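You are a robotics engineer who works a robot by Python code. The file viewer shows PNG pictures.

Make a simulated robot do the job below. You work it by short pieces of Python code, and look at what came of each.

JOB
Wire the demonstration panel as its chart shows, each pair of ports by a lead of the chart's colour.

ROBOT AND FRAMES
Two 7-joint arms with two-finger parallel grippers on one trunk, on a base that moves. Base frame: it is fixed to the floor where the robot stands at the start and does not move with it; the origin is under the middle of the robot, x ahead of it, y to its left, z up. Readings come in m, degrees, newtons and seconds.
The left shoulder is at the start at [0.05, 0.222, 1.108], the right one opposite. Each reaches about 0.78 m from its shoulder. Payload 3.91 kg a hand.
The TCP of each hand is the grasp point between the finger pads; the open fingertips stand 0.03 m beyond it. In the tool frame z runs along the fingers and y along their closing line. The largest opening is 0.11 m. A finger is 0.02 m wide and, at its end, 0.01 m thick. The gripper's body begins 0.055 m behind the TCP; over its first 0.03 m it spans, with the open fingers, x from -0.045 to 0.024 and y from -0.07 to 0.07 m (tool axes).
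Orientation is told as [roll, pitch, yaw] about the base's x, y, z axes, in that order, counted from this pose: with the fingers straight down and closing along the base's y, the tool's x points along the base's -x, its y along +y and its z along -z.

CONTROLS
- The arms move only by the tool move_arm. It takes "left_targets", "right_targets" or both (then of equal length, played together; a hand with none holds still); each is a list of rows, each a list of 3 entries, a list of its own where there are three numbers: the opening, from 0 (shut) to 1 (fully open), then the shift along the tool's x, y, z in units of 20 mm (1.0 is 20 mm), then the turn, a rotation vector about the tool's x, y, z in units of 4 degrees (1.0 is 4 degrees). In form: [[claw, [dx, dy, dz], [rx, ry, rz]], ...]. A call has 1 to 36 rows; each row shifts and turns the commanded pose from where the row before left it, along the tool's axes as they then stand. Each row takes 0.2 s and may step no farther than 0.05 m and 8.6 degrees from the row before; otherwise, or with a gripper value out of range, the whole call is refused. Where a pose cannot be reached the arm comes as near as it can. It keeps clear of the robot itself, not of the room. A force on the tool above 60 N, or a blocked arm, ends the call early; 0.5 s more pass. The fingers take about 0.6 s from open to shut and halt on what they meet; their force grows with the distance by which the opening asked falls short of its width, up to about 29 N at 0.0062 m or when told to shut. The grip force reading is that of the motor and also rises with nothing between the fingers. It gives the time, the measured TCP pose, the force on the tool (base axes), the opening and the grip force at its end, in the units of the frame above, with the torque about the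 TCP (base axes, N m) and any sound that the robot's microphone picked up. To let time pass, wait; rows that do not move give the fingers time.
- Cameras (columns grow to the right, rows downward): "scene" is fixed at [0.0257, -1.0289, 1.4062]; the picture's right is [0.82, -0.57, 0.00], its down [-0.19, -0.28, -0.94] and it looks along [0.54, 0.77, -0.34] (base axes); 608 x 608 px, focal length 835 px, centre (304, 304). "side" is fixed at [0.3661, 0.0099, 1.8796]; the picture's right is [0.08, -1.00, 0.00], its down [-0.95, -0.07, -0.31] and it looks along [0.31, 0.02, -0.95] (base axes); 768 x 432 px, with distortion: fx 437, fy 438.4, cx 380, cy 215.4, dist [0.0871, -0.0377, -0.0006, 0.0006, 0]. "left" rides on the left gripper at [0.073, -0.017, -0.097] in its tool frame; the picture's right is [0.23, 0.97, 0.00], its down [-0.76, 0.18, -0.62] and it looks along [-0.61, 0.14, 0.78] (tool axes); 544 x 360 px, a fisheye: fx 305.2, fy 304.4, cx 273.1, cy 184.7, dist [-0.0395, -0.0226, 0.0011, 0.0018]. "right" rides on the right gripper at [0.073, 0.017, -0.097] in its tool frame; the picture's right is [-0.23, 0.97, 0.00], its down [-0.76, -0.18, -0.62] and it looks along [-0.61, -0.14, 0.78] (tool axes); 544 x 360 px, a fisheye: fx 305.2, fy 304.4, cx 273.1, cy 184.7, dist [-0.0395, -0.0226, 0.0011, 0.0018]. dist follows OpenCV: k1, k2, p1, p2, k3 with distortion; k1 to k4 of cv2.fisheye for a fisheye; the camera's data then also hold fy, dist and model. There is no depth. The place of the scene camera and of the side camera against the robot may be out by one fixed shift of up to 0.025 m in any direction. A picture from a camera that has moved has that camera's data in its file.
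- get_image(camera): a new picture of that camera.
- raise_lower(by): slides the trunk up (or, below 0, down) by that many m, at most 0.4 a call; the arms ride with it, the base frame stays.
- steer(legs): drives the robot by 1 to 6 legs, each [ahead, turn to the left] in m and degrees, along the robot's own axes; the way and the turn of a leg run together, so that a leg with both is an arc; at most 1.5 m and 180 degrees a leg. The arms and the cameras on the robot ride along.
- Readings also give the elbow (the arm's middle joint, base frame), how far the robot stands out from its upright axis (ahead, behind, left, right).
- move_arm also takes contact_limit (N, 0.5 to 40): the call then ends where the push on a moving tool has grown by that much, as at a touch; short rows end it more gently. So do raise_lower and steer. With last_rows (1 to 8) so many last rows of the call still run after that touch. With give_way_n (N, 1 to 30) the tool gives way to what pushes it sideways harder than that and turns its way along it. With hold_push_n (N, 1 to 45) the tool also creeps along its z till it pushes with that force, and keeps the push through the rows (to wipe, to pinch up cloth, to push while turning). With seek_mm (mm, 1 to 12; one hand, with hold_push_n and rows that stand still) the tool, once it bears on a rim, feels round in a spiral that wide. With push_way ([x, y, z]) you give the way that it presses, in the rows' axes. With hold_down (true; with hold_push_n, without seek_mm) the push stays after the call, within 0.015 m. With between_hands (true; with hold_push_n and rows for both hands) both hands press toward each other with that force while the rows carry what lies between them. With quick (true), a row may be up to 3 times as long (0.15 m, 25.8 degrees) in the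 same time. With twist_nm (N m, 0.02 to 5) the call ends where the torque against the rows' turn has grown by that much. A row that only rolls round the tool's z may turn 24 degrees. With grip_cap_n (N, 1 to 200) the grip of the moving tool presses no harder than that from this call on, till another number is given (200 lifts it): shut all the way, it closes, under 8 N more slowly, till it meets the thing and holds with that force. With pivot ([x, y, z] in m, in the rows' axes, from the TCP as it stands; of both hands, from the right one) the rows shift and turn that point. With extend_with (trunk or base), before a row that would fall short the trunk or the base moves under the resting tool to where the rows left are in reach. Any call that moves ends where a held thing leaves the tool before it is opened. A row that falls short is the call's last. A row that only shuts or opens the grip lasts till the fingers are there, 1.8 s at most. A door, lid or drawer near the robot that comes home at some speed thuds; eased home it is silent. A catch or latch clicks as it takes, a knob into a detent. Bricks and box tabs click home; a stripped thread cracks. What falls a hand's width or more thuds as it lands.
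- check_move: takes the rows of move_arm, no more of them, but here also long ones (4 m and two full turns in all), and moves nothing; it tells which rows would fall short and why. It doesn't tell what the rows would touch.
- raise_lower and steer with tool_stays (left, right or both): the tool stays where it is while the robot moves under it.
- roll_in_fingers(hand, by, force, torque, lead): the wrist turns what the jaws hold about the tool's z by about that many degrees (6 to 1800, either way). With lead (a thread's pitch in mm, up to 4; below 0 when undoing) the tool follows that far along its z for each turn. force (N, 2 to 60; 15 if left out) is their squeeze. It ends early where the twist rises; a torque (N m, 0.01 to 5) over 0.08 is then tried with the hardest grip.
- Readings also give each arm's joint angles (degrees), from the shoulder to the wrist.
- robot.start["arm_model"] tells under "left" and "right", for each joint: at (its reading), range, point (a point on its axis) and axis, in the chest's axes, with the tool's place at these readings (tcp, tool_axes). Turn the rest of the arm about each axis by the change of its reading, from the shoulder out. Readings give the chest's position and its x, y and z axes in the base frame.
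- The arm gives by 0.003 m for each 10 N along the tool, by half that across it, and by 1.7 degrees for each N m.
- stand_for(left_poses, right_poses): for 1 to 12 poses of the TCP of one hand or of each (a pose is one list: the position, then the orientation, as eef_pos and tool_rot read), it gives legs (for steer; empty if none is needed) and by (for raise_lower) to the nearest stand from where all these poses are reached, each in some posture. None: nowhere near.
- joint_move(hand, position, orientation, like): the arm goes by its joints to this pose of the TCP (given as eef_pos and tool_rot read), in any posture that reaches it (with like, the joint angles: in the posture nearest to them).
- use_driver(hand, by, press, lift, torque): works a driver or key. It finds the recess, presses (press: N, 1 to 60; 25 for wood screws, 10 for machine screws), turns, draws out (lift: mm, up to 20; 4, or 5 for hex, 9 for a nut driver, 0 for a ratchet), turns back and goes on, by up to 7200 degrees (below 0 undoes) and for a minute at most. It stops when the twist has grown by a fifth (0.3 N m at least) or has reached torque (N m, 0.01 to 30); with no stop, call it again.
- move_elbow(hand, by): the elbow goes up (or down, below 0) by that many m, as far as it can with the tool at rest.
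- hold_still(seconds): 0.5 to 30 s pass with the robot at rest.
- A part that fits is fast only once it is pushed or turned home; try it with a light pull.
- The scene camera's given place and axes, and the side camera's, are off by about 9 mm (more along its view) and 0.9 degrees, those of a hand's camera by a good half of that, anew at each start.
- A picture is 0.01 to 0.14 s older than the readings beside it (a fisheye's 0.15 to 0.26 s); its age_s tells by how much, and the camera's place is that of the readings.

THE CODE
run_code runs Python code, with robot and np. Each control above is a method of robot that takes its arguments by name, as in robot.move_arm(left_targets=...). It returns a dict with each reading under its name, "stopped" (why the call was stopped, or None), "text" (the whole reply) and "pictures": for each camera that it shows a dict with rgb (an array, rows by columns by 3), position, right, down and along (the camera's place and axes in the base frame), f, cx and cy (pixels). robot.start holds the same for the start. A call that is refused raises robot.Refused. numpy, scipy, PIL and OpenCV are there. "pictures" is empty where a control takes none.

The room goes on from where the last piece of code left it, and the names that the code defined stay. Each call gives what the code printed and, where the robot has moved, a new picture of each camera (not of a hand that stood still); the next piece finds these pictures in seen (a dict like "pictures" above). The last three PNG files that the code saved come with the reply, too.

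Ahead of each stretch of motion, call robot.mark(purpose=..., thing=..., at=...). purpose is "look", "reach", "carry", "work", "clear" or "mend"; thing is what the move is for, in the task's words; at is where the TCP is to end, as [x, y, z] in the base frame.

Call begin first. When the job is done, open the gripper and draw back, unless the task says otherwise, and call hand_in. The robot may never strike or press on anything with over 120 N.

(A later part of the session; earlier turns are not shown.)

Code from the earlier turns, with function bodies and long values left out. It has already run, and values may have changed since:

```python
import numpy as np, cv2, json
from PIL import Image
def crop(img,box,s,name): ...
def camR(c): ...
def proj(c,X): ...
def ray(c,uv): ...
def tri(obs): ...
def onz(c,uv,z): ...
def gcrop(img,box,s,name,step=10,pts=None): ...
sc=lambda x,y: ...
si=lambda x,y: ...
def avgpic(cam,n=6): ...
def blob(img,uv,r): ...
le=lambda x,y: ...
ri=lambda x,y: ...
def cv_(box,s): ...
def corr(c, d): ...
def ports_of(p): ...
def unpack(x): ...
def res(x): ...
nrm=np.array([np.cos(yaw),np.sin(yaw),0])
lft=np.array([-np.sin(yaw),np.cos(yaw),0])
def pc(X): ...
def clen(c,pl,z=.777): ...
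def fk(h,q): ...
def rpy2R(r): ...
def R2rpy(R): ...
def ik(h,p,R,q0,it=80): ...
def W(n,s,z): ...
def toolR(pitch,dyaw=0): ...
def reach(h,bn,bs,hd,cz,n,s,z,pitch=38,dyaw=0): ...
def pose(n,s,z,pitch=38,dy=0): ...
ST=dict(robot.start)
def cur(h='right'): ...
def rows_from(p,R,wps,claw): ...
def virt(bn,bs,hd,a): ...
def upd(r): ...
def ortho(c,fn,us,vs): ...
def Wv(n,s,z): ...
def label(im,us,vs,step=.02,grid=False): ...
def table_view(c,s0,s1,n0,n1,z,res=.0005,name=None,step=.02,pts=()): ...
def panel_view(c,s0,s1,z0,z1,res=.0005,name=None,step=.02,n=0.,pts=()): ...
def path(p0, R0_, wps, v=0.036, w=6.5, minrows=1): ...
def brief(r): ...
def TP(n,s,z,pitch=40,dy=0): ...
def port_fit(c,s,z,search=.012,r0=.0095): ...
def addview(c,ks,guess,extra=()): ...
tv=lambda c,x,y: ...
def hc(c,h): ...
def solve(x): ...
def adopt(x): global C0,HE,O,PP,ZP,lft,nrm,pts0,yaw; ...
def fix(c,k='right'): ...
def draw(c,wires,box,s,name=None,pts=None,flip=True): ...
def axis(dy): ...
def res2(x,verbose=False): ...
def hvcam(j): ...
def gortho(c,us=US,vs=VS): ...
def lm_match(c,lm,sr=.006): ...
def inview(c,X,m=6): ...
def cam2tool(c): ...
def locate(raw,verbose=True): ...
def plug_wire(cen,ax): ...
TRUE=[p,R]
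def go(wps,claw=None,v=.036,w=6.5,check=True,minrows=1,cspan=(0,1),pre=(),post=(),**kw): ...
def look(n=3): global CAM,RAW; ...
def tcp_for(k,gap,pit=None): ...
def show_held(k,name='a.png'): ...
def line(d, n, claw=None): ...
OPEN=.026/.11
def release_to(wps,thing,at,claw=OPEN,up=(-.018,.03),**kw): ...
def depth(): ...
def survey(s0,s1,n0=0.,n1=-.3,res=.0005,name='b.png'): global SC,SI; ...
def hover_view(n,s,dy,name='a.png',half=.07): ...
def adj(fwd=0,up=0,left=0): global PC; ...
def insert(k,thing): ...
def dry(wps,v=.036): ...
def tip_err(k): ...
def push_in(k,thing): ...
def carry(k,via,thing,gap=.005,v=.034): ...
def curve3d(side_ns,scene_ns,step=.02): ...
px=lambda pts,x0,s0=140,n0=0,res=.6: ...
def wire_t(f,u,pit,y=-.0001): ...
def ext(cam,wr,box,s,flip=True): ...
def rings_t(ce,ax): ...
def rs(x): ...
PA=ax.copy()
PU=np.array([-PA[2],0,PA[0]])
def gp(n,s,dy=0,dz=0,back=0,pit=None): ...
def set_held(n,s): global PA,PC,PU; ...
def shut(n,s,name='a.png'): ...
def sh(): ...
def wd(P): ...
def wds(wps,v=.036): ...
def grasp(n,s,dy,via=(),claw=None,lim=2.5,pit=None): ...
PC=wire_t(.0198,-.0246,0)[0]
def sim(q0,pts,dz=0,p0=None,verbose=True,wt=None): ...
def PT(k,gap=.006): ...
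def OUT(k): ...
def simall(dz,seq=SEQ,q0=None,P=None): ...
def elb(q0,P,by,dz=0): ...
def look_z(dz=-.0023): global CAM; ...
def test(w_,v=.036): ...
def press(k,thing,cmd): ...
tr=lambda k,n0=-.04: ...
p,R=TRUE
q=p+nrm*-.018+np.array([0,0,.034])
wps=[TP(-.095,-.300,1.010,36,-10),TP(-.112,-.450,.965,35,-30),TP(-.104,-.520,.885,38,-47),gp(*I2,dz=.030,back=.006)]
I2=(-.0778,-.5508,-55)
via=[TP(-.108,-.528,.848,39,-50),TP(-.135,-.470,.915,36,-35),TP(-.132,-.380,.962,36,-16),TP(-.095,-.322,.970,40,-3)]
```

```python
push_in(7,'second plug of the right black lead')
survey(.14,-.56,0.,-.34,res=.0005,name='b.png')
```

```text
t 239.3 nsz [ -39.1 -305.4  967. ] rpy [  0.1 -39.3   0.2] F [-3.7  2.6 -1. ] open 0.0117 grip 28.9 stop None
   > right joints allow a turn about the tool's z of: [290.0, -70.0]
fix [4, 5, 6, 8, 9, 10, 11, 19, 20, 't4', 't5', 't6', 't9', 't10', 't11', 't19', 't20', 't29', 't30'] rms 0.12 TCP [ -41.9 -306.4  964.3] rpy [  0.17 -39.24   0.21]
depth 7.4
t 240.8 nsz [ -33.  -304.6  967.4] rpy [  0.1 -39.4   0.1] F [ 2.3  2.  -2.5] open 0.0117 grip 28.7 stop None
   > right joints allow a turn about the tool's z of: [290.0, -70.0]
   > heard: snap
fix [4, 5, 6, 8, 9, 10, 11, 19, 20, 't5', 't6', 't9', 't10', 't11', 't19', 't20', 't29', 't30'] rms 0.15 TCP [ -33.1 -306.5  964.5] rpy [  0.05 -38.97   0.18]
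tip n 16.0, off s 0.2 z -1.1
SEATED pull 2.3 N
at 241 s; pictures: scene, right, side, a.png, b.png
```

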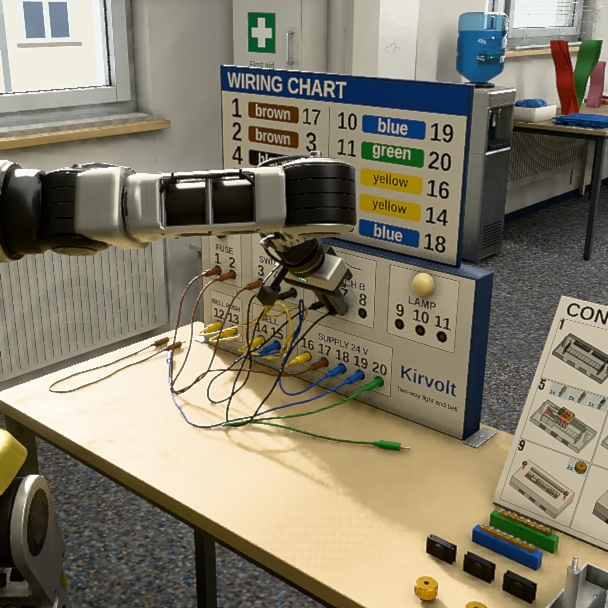

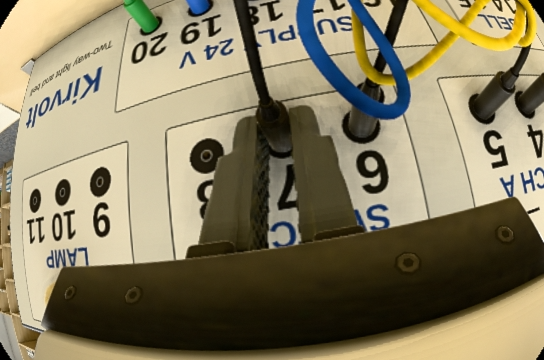

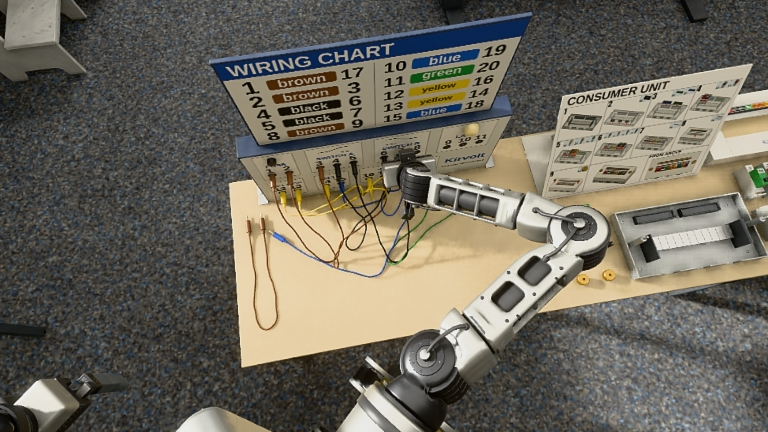

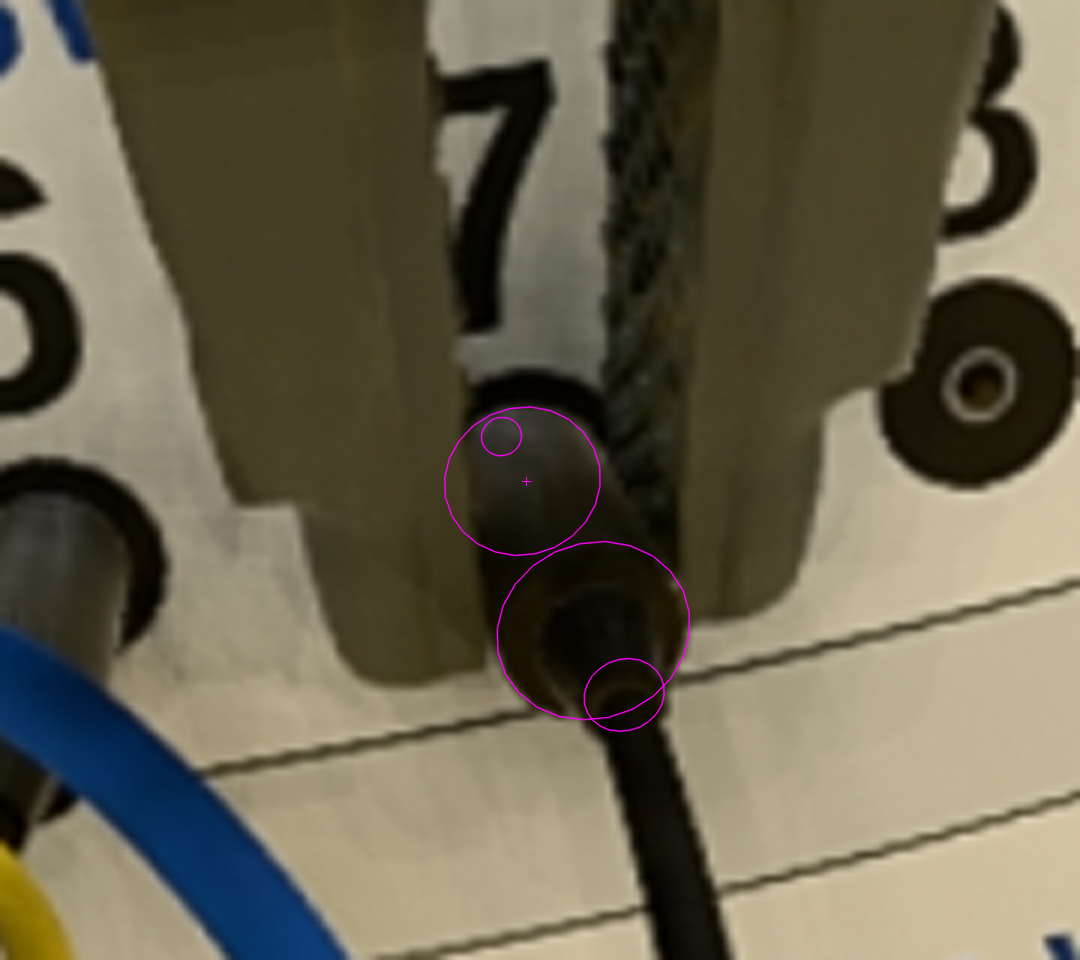

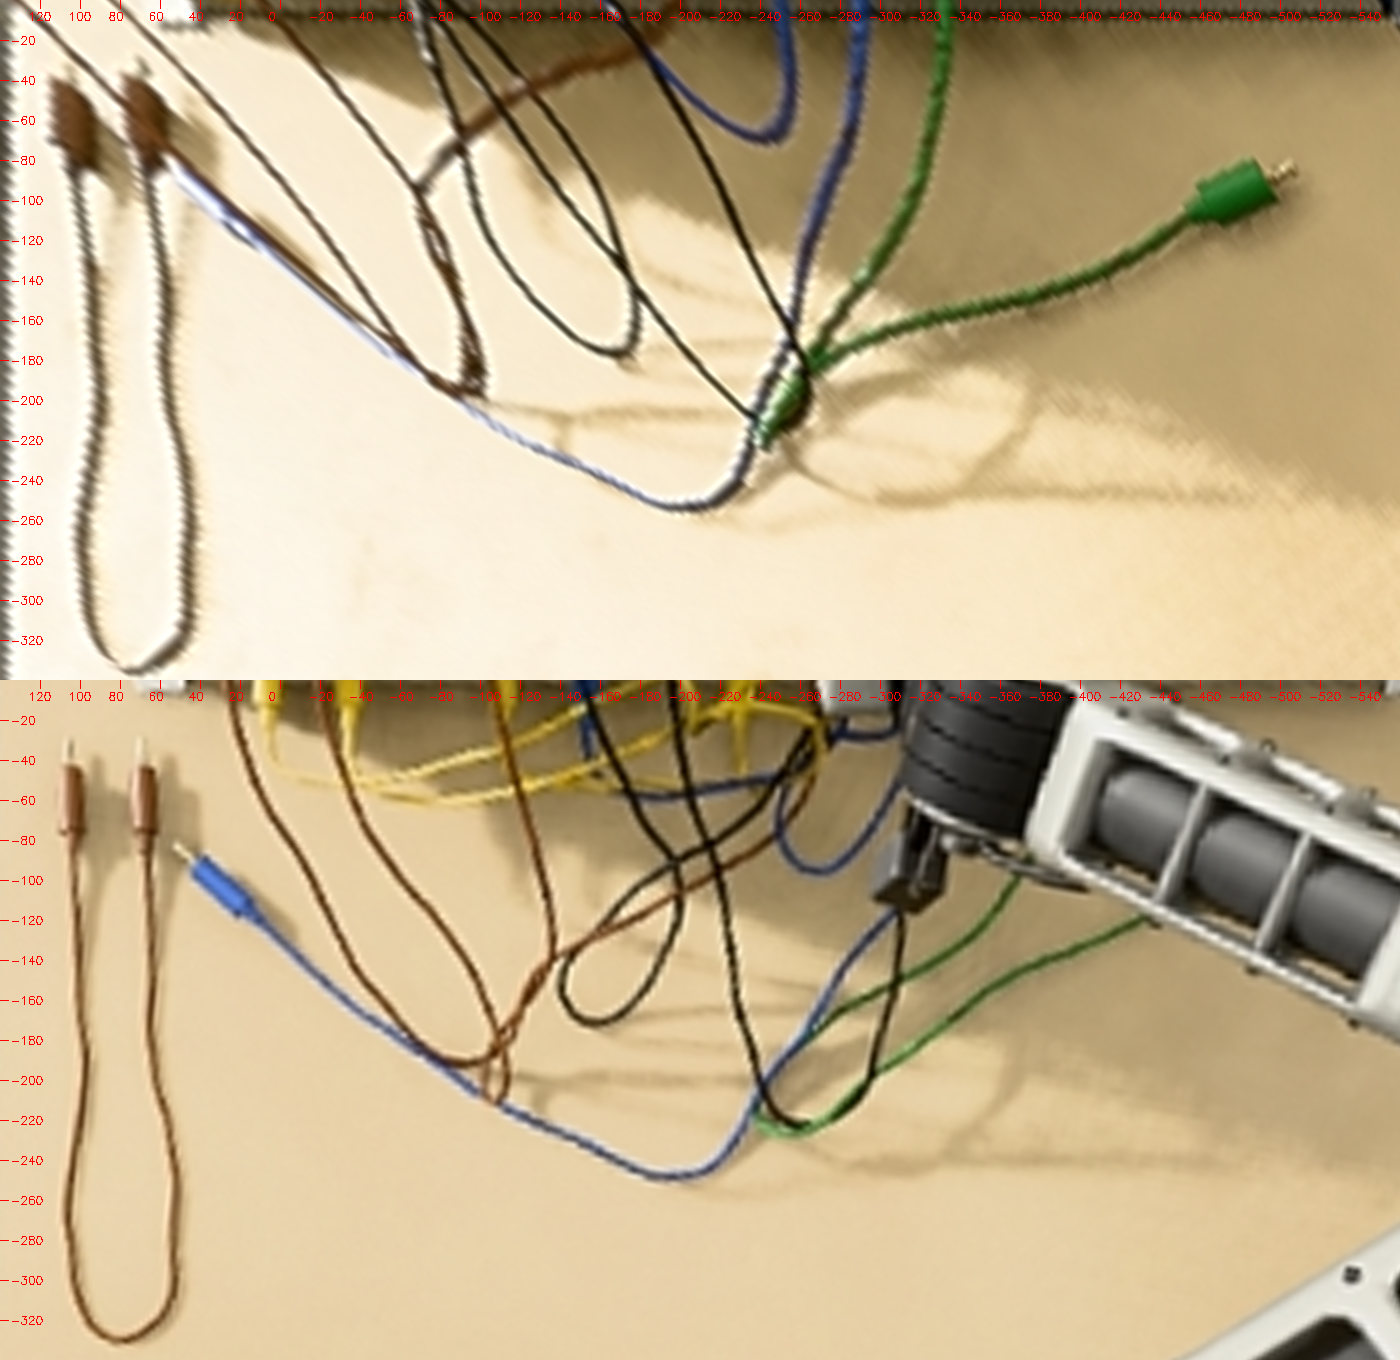

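```python
H2=(-.096,-.478,-53)
p,R=TRUE; q=p+nrm*-.014+np.array([0,-0,.032])
wps=[TP(-.085,-.390,.995,37,-12),TP(-.112,-.455,.925,36,-36),gp(*H2,dz=.030,back=.006)]
test([(q,R)]+wps+[gp(*H2,dz=-.003)],.038)
if 'every' in dry([(q,R)]+wps+[gp(*H2,dz=-.003)],.038):
    r=release_to(wps,'second plug of the green lead',gp(*H2)[0],claw=OPEN,v=.038,up=(-.014,.032))
    look(); hover_view(H2[0],H2[1],-65); print(ST['right_joint angles'],pc(np.array(ST['right_elbow'])))
```

```text
every row is in reach
sim end [  65.   97. -119.  104. -149.   61.  -41.] err 0 maxstep 11 wd min 299 rows 13
t 244.2 nsz [-111.3 -460.2  838.1] rpy [  0.6 -40.5 -53.6] F [ 0.5 -0.6  0.6] open 0.0256 grip 0.0 stop None
   > right joints allow a turn about the tool's z of: [240.0, -130.0]
fix ['t29'] rms 0.07 TCP [-111.1 -458.4  838.8] rpy [  0.65 -40.28 -53.51]
[68.9, 102.3, -116.9, 110.6, -148.1, 66.0, -46.0] [[-0.3139 -0.5129  1.195 ]]
at 244 s; pictures: scene, right, side, a.png
```

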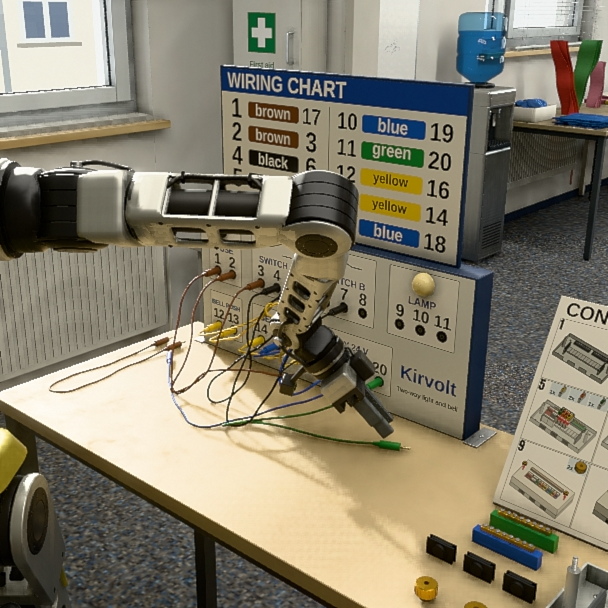

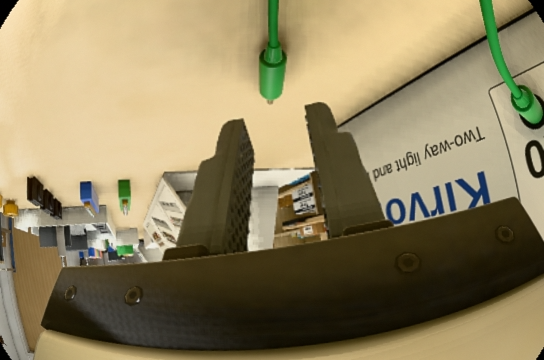

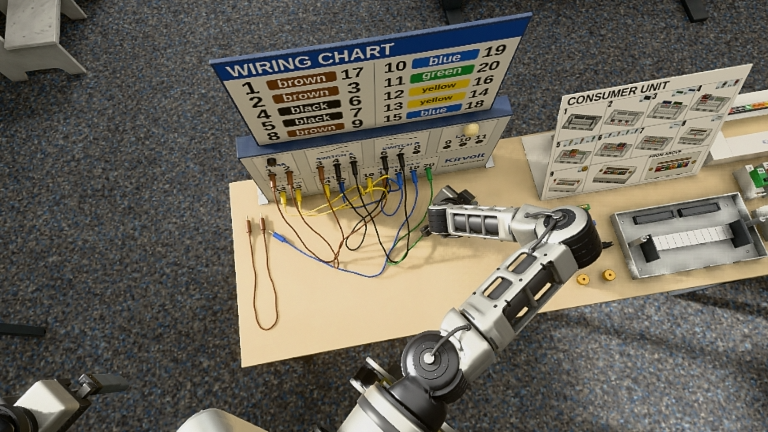

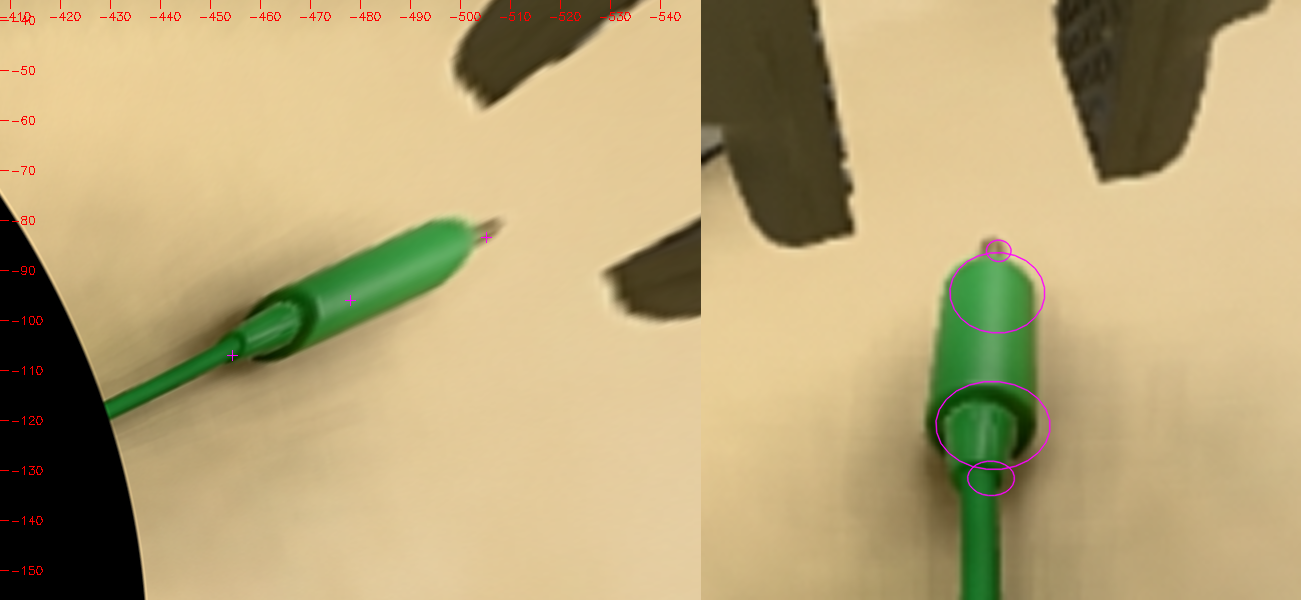

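```python
H2=(-.0950,-.4768,-56)
robot.mark(purpose='reach',thing='second plug of the green lead',at=list(map(float,gp(*H2)[0])))
if grasp(*H2): shut(*H2[:2])
```

```text
t 246.5 nsz [-105.  -460.8  808.6] rpy [  0.1 -40.4 -55.7] F [-0.4 -0.5  0.7] open 0.0256 grip 0.2 stop stopped in row 9 (right hand): the force on the tool changed by as much as was asked; the commanded pose now lies on the row's line, as far along as the tool got
   > right joints allow a turn about the tool's z of: [220.0, -130.0]
   > stopped in row 9 (right hand): the force on the tool changed by as much as was asked; the commanded pose now lies on the row's line, as far along as the tool got
no landmarks
z 0.8100017187355395 table 0.807
at 246 s; pictures: scene, right, side
```

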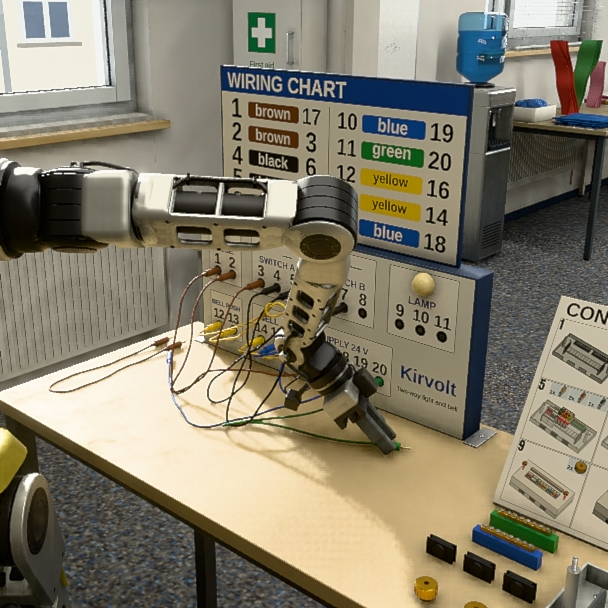

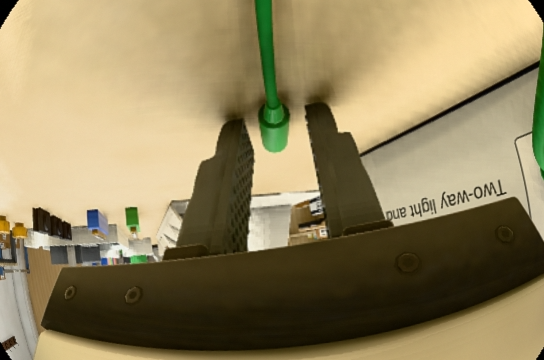

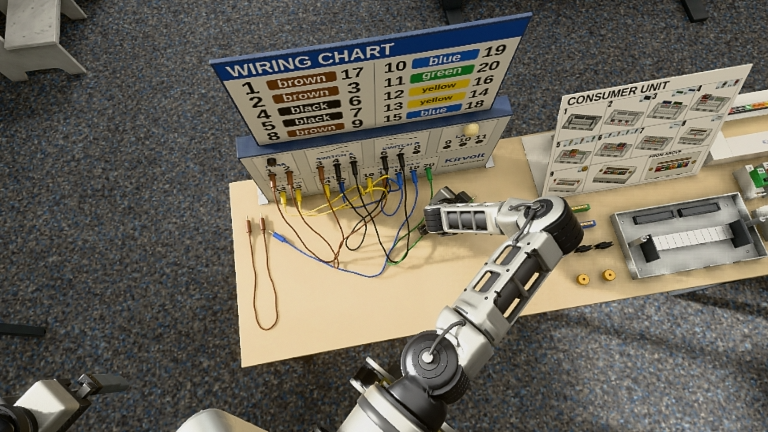

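```python
shut(*H2[:2])
```

```text
t 247.1 nsz [-105.1 -460.8  808.6] rpy [  0.1 -40.4 -55.7] F [ 0.7 -0.2  0.1] open 0.0119 grip 28.3 stop None
   > right joints allow a turn about the tool's z of: [220.0, -130.0]
no landmarks
held: fwd 19.9 up -23.8 pitch 40.36
at 247 s; pictures: scene, right, side, a.png
```

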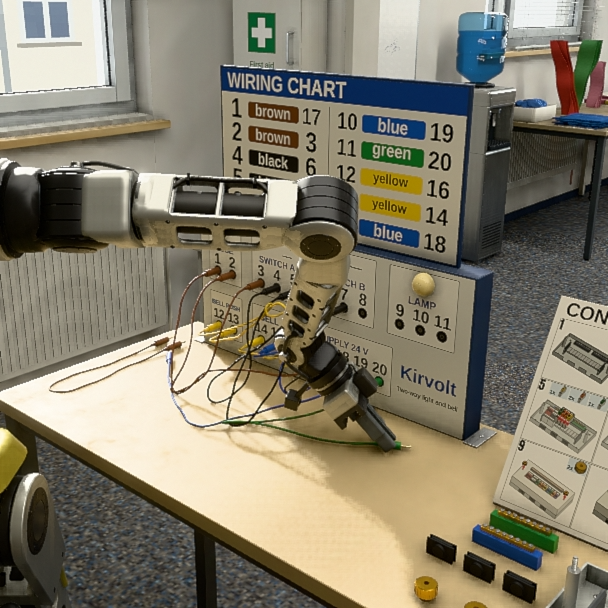

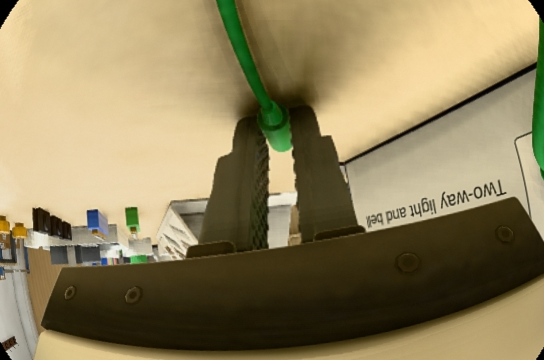

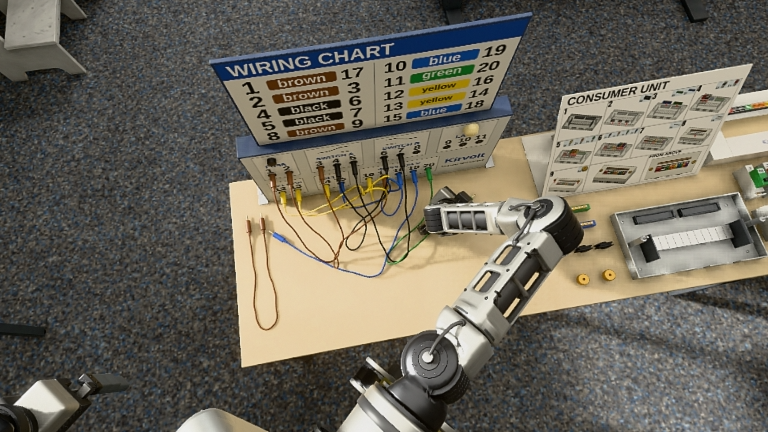

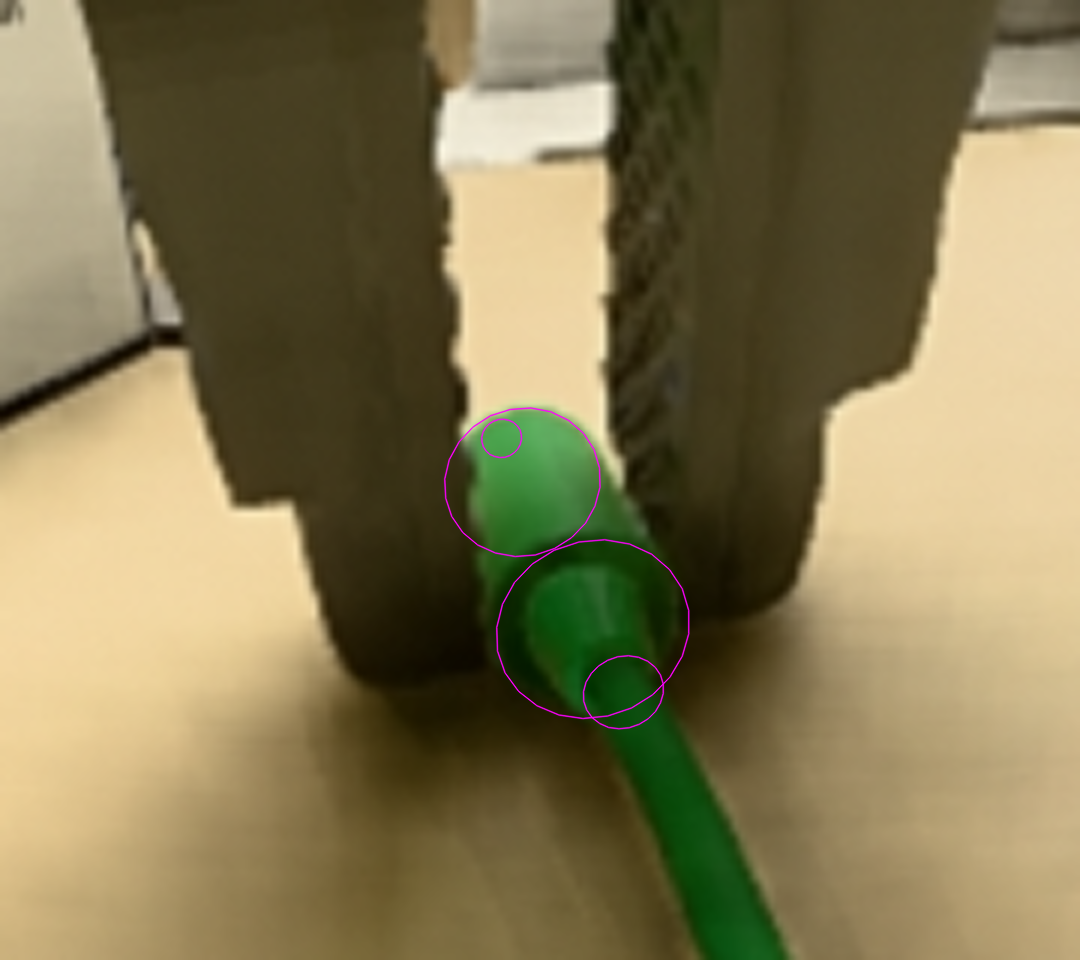

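```python
via=[TP(-.116,-.462,.850,40,-48),TP(-.122,-.475,.915,40,-26),TP(-.100,-.495,.958,40,-6)]
test(via+[tcp_for(11,.006)])
r=carry(11,via,'second plug of the green lead',gap=.008,v=.032)
p,R=TRUE; ims=[]
for f,u,pit in [(.0205,-.0238,0),(.0205,-.0234,-2),(.022,-.024,-2)]:
    c,a=wire_t(f,u,pit); ims.append(draw(CAM,plug_wire(p+R@c,R@a),(248,88,302,160),10))
Image.fromarray(np.hstack(ims)).save('b.png')
```

```text
every row is in reach
sim end [  34.  127.  -88.  105. -139.    5.  -97.] err 0 maxstep 9 wd min 316 rows 11
t 250.2 nsz [ -54.6 -500.4  963.6] rpy [  0.2 -40.3  -0.1] F [-0.2  0.6 -0.5] open 0.0119 grip 28.9 stop None
   > right joints allow a turn about the tool's z of: [360.0, -100.0]
fix [8, 9, 10, 16, 17, 't8', 't9', 't17', 't18', 't19', 't20', 't28', 't29'] rms 0.08 TCP [ -55.9 -502.2  962.2] rpy [  0.12 -40.07  -0.19]
tip n -6.2, off s -2.9 z -2.7
[33.8, 126.3, -87.9, 104.7, -138.5, 4.9, -97.6] [[-0.3754 -0.5087  1.3197]]
at 250 s; pictures: scene, right, side, a.png, b.png
```

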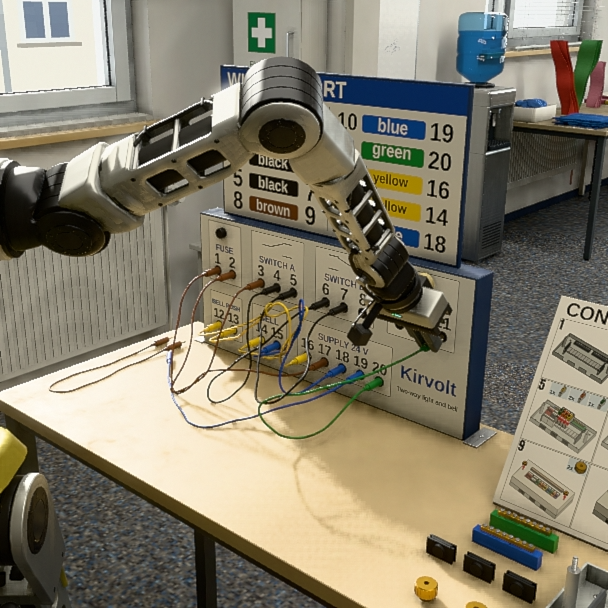

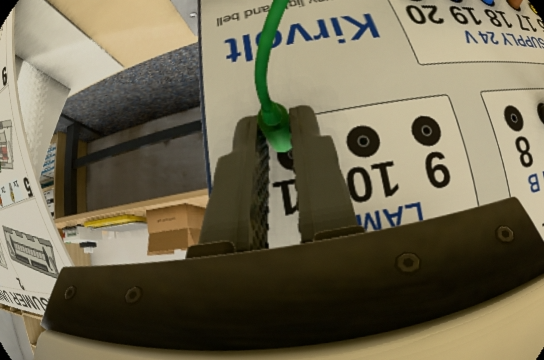

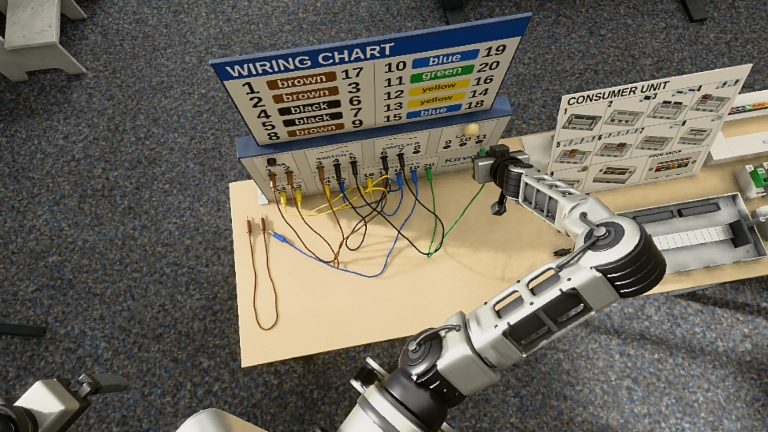

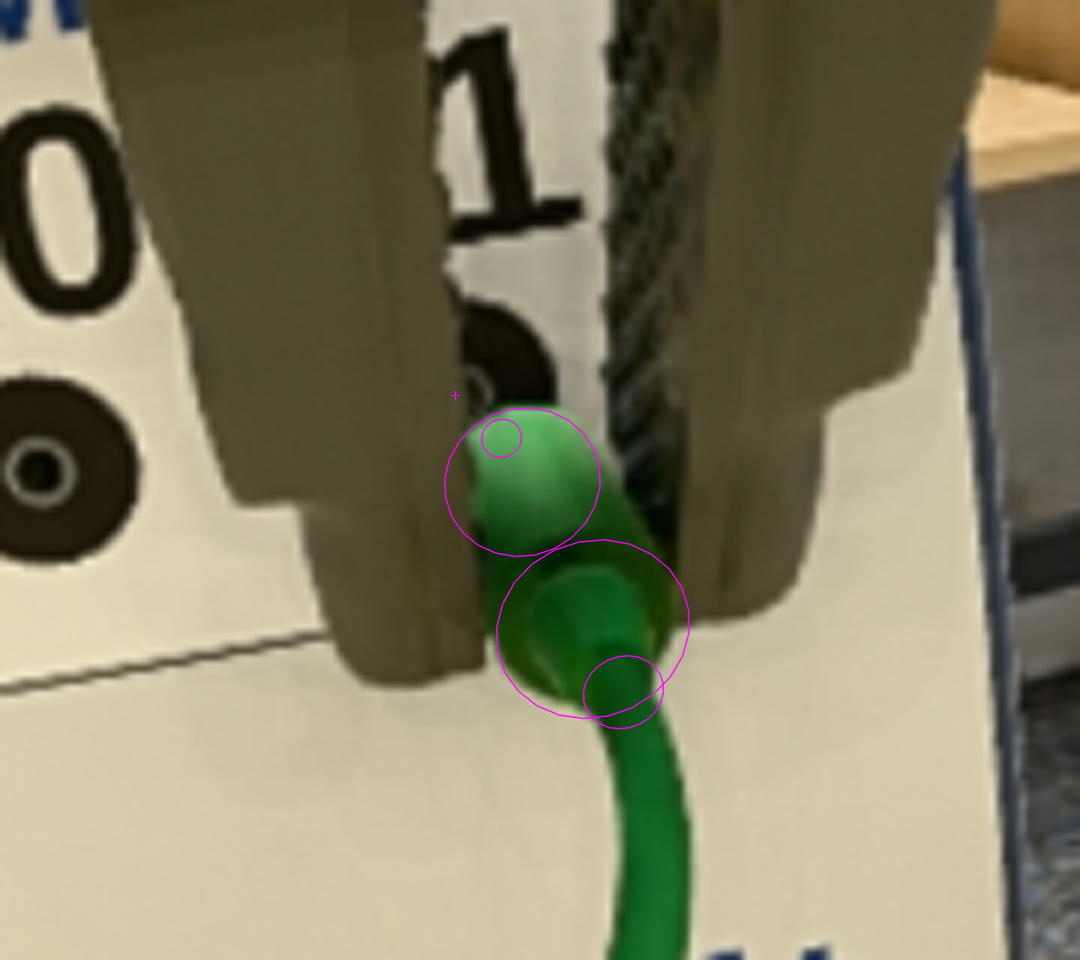

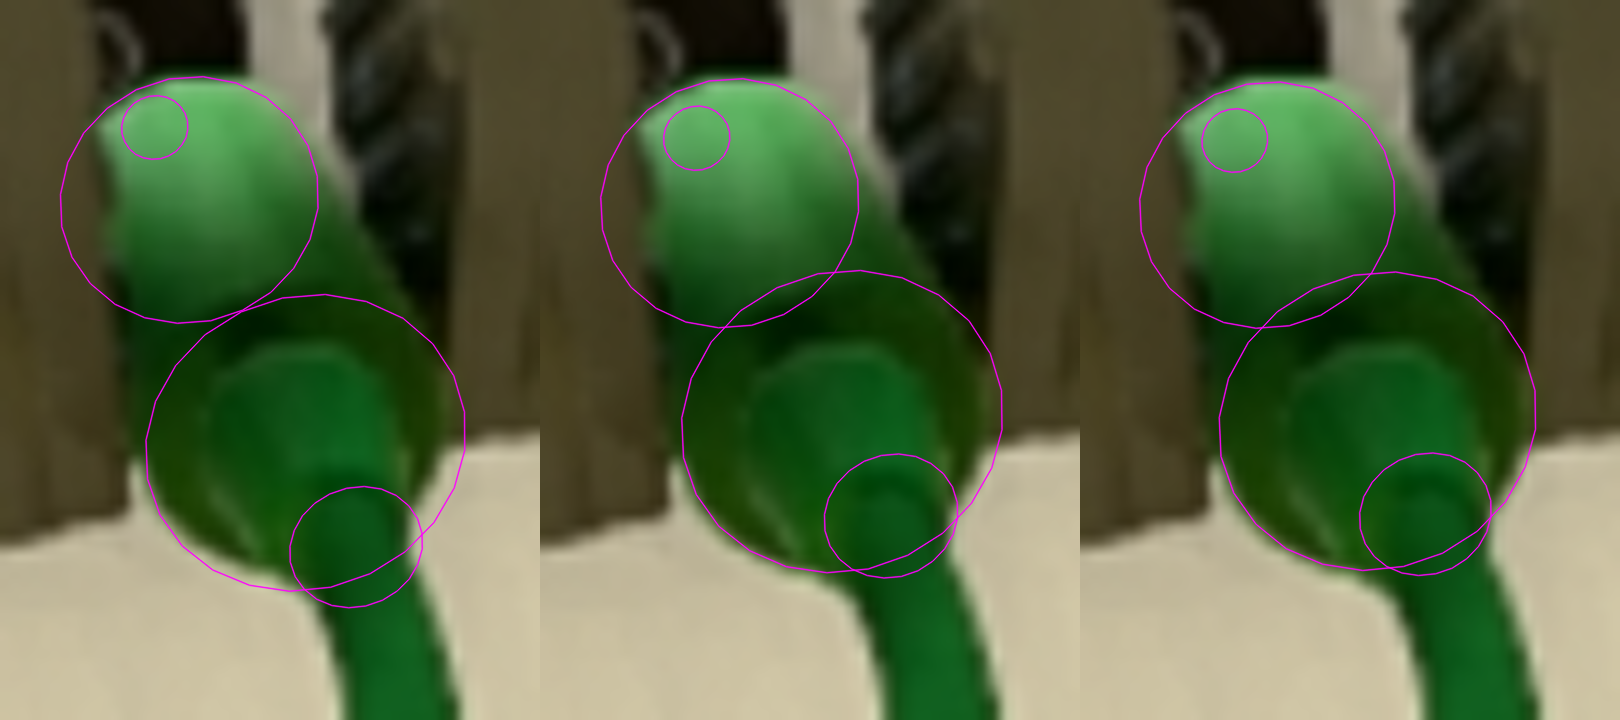

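```python
def set_tilt(f,u,pit):
    global PC,PA,PU
    c,a=wire_t(f,u,pit); PC=c; PA=a; PU=np.array([-a[2],0,a[0]])
set_tilt(.0215,-.0237,-1.2)
r=go([tcp_for(11,.0038)],v=.004,minrows=2); look(); show_held(11,'c.png')
e=tip_err(11); print(e@nrm,e@lft,e[2])
if abs(e@lft)<.002 and abs(e[2])<.002: push_in(11,'second plug of the green lead')
survey(.14,-.56,0.,-.34,res=.0005,name='b.png')
```

```text
t 251.3 nsz [ -55.5 -499.   966.1] rpy [  0.  -41.8  -0.1] F [-0.1  0.1 -0.1] open 0.0119 grip 29.0 stop None
   > right joints allow a turn about the tool's z of: [350.0, -100.0]
fix [7, 8, 9, 10, 't8', 't9', 't17', 't18', 't28', 't29'] rms 0.08 TCP [ -56.6 -499.4  964.2] rpy [  0.05 -41.49  -0.25]
tip n -4.6, off s -0.3 z 0.1
0.004637160208365748 0.00030122089181806324 -0.00012131990891672828
t 252.9 nsz [ -43.3 -495.9  967. ] rpy [ -0.1 -41.5  -0.2] F [-4.6 -0.1 -0.5] open 0.0119 grip 28.3 stop None
   > right joints allow a turn about the tool's z of: [360.0, -100.0]
fix [8, 9, 10, 't8', 't9', 't17', 't28'] rms 0.05 TCP [ -44.6 -498.4  964.2] rpy [ -0.04 -41.21  -0.2 ]
depth 7.3
t 254.4 nsz [ -36.1 -497.7  965.3] rpy [  0.  -41.8  -0.2] F [ 3.6 -0.6 -0.5] open 0.0119 grip 29.3 stop None
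   > right joints allow a turn about the tool's z of: [360.0, -100.0]
   > heard: snap
fix [8, 9, 10, 't9', 't28'] rms 0.11 TCP [ -37.  -499.   963.9] rpy [  0.01 -41.55  -0.12]
tip n 15.0, off s 0.1 z -0.2
SEATED pull 3.6 N
at 254 s; pictures: scene, right, side, c.png, a.png, b.png
```

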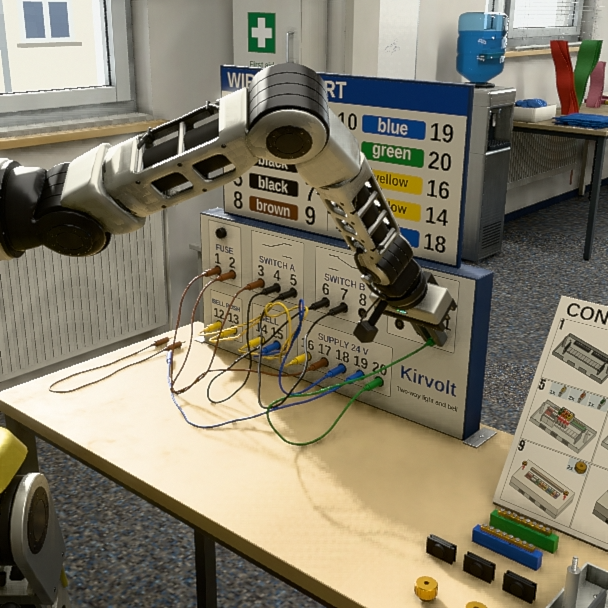

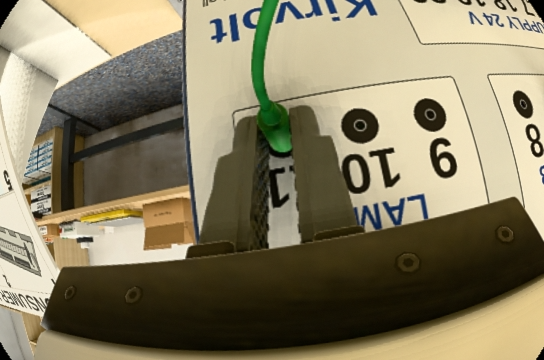

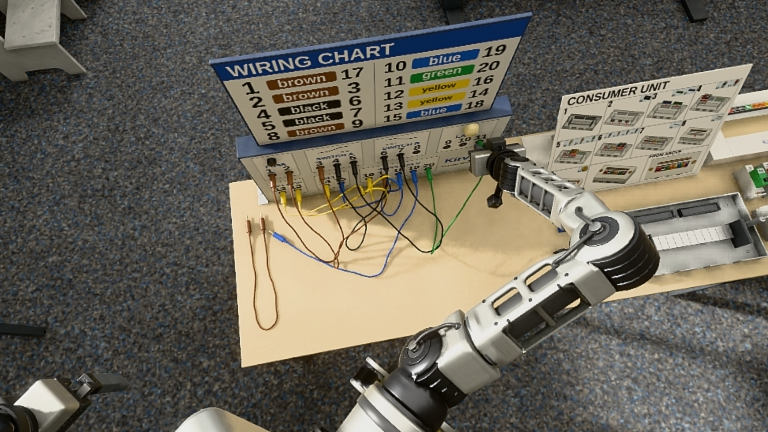

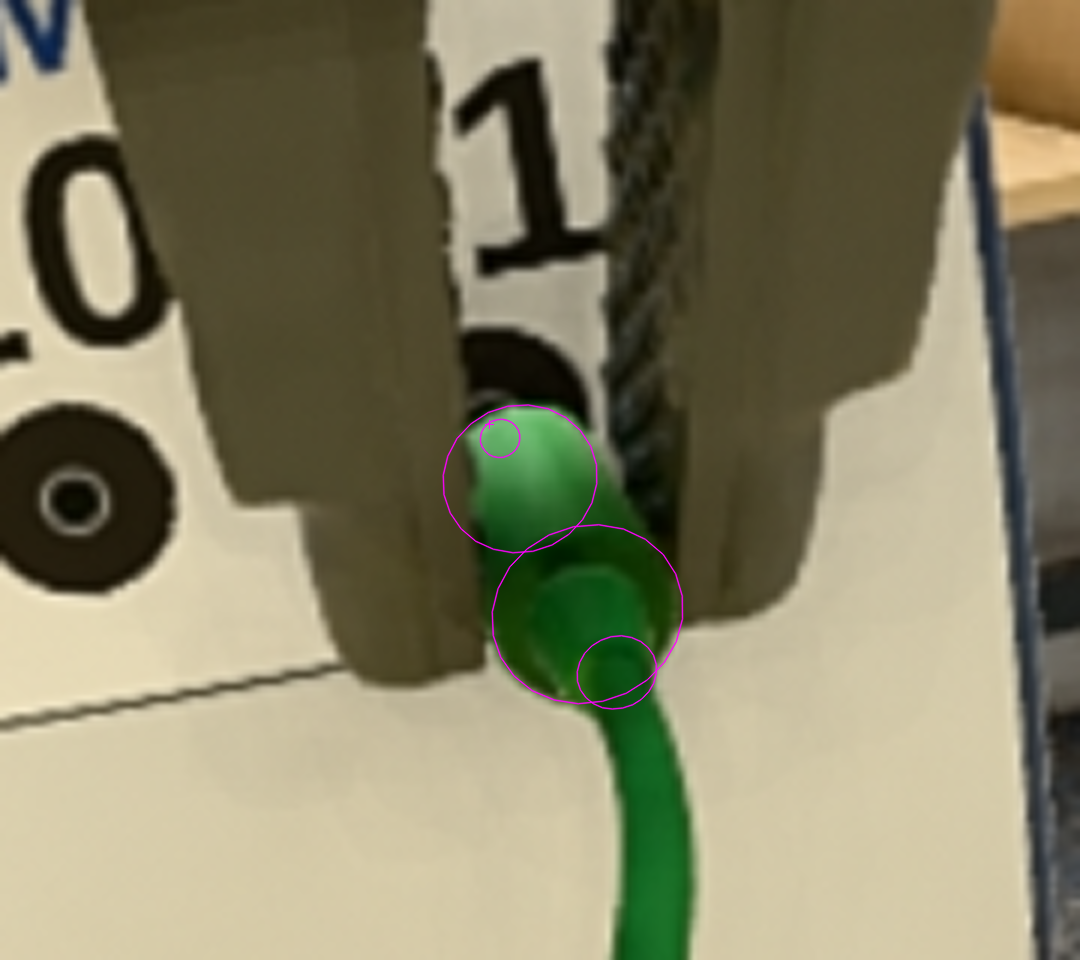

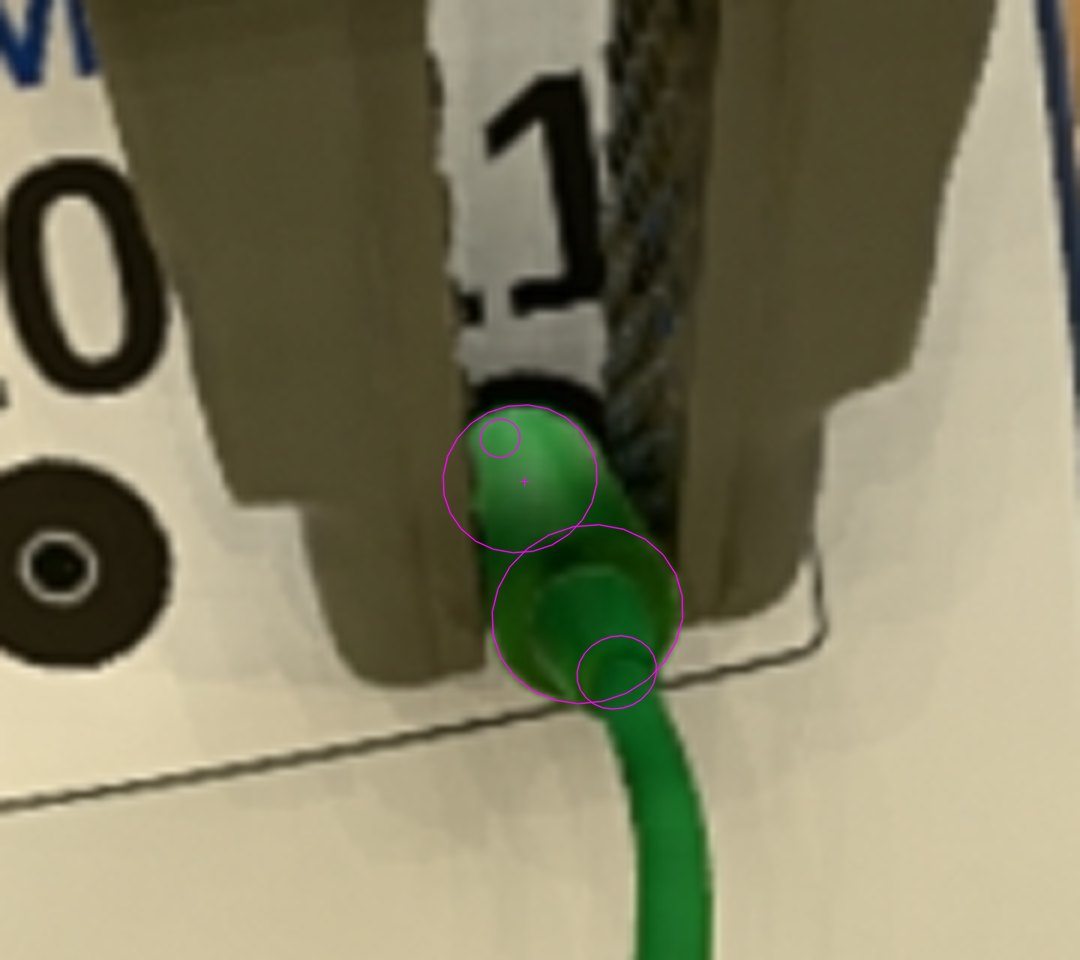

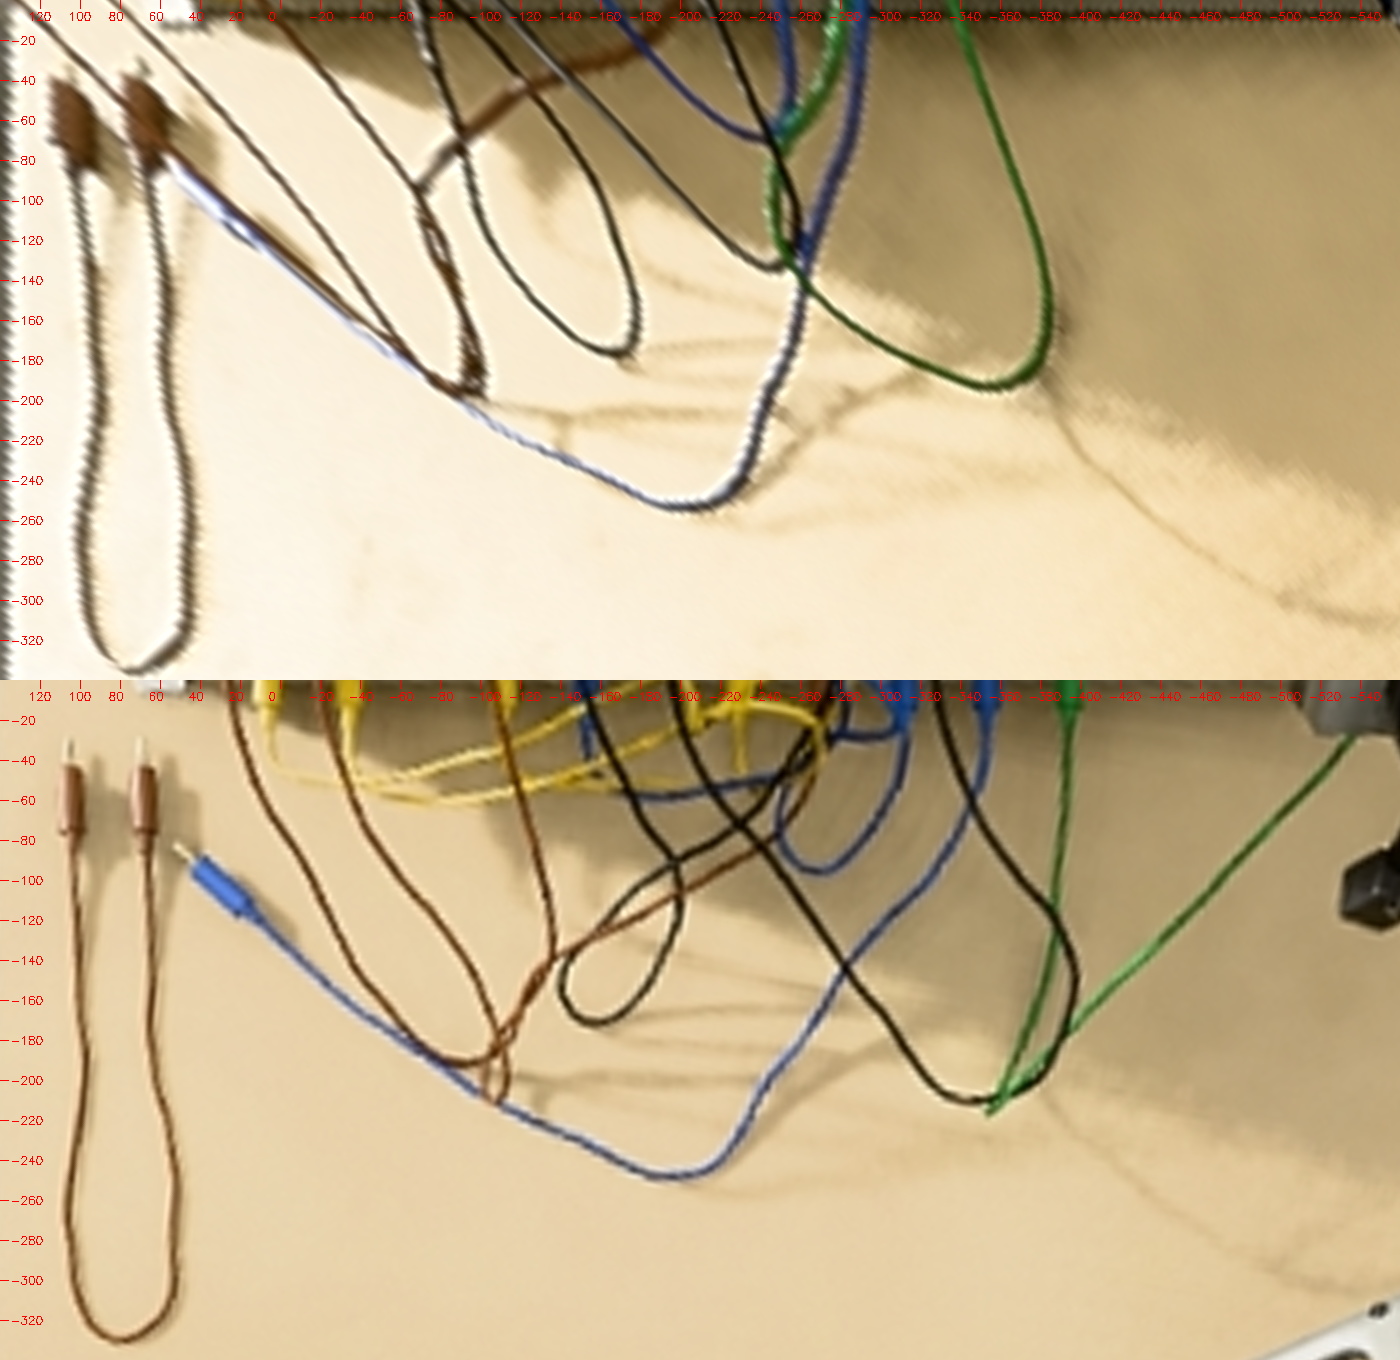

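```python
B1=(-.1035,.0300,28)
p,R=TRUE; q=p+nrm*-.022+np.array([0,0,.028])
hv=TP(-.128,.026,.838,40,26)
for nm,wps in [('a',[TP(-.100,-.400,1.005,36,0),TP(-.115,-.200,1.005,36,3),TP(-.120,-.010,.995,40,8),TP(-.132,.062,.945,40,15),TP(-.134,.058,.875,40,22),hv]),
            ('b',[TP(-.110,-.400,.995,36,0),TP(-.140,-.220,.985,36,0),TP(-.145,-.030,.975,40,5),TP(-.140,.060,.935,40,14),TP(-.134,.058,.875,40,22),hv]),
            ('c',[TP(-.110,-.400,.995,42,8),TP(-.130,-.220,.985,44,14),TP(-.145,-.030,.975,42,15),TP(-.140,.060,.935,40,18),TP(-.134,.058,.875,40,22),hv])]:
    print(nm); test([(q,R)]+wps+[gp(*B1,dz=-.003)],.042)
```

```text
a
every row is in reach
sim end [  52.   48.  -87.   99. -163.   62.  -92.] err 0 maxstep 23 wd min 251 rows 22
b
every row is in reach
sim end [  52.   48.  -87.   99. -163.   62.  -92.] err 0 maxstep 13 wd min 229 rows 22
c
every row is in reach
sim end [  52.   48.  -87.   99. -163.   62.  -92.] err 0 maxstep 10 wd min 226 rows 22
at 254 s; pictures: scene, side
```

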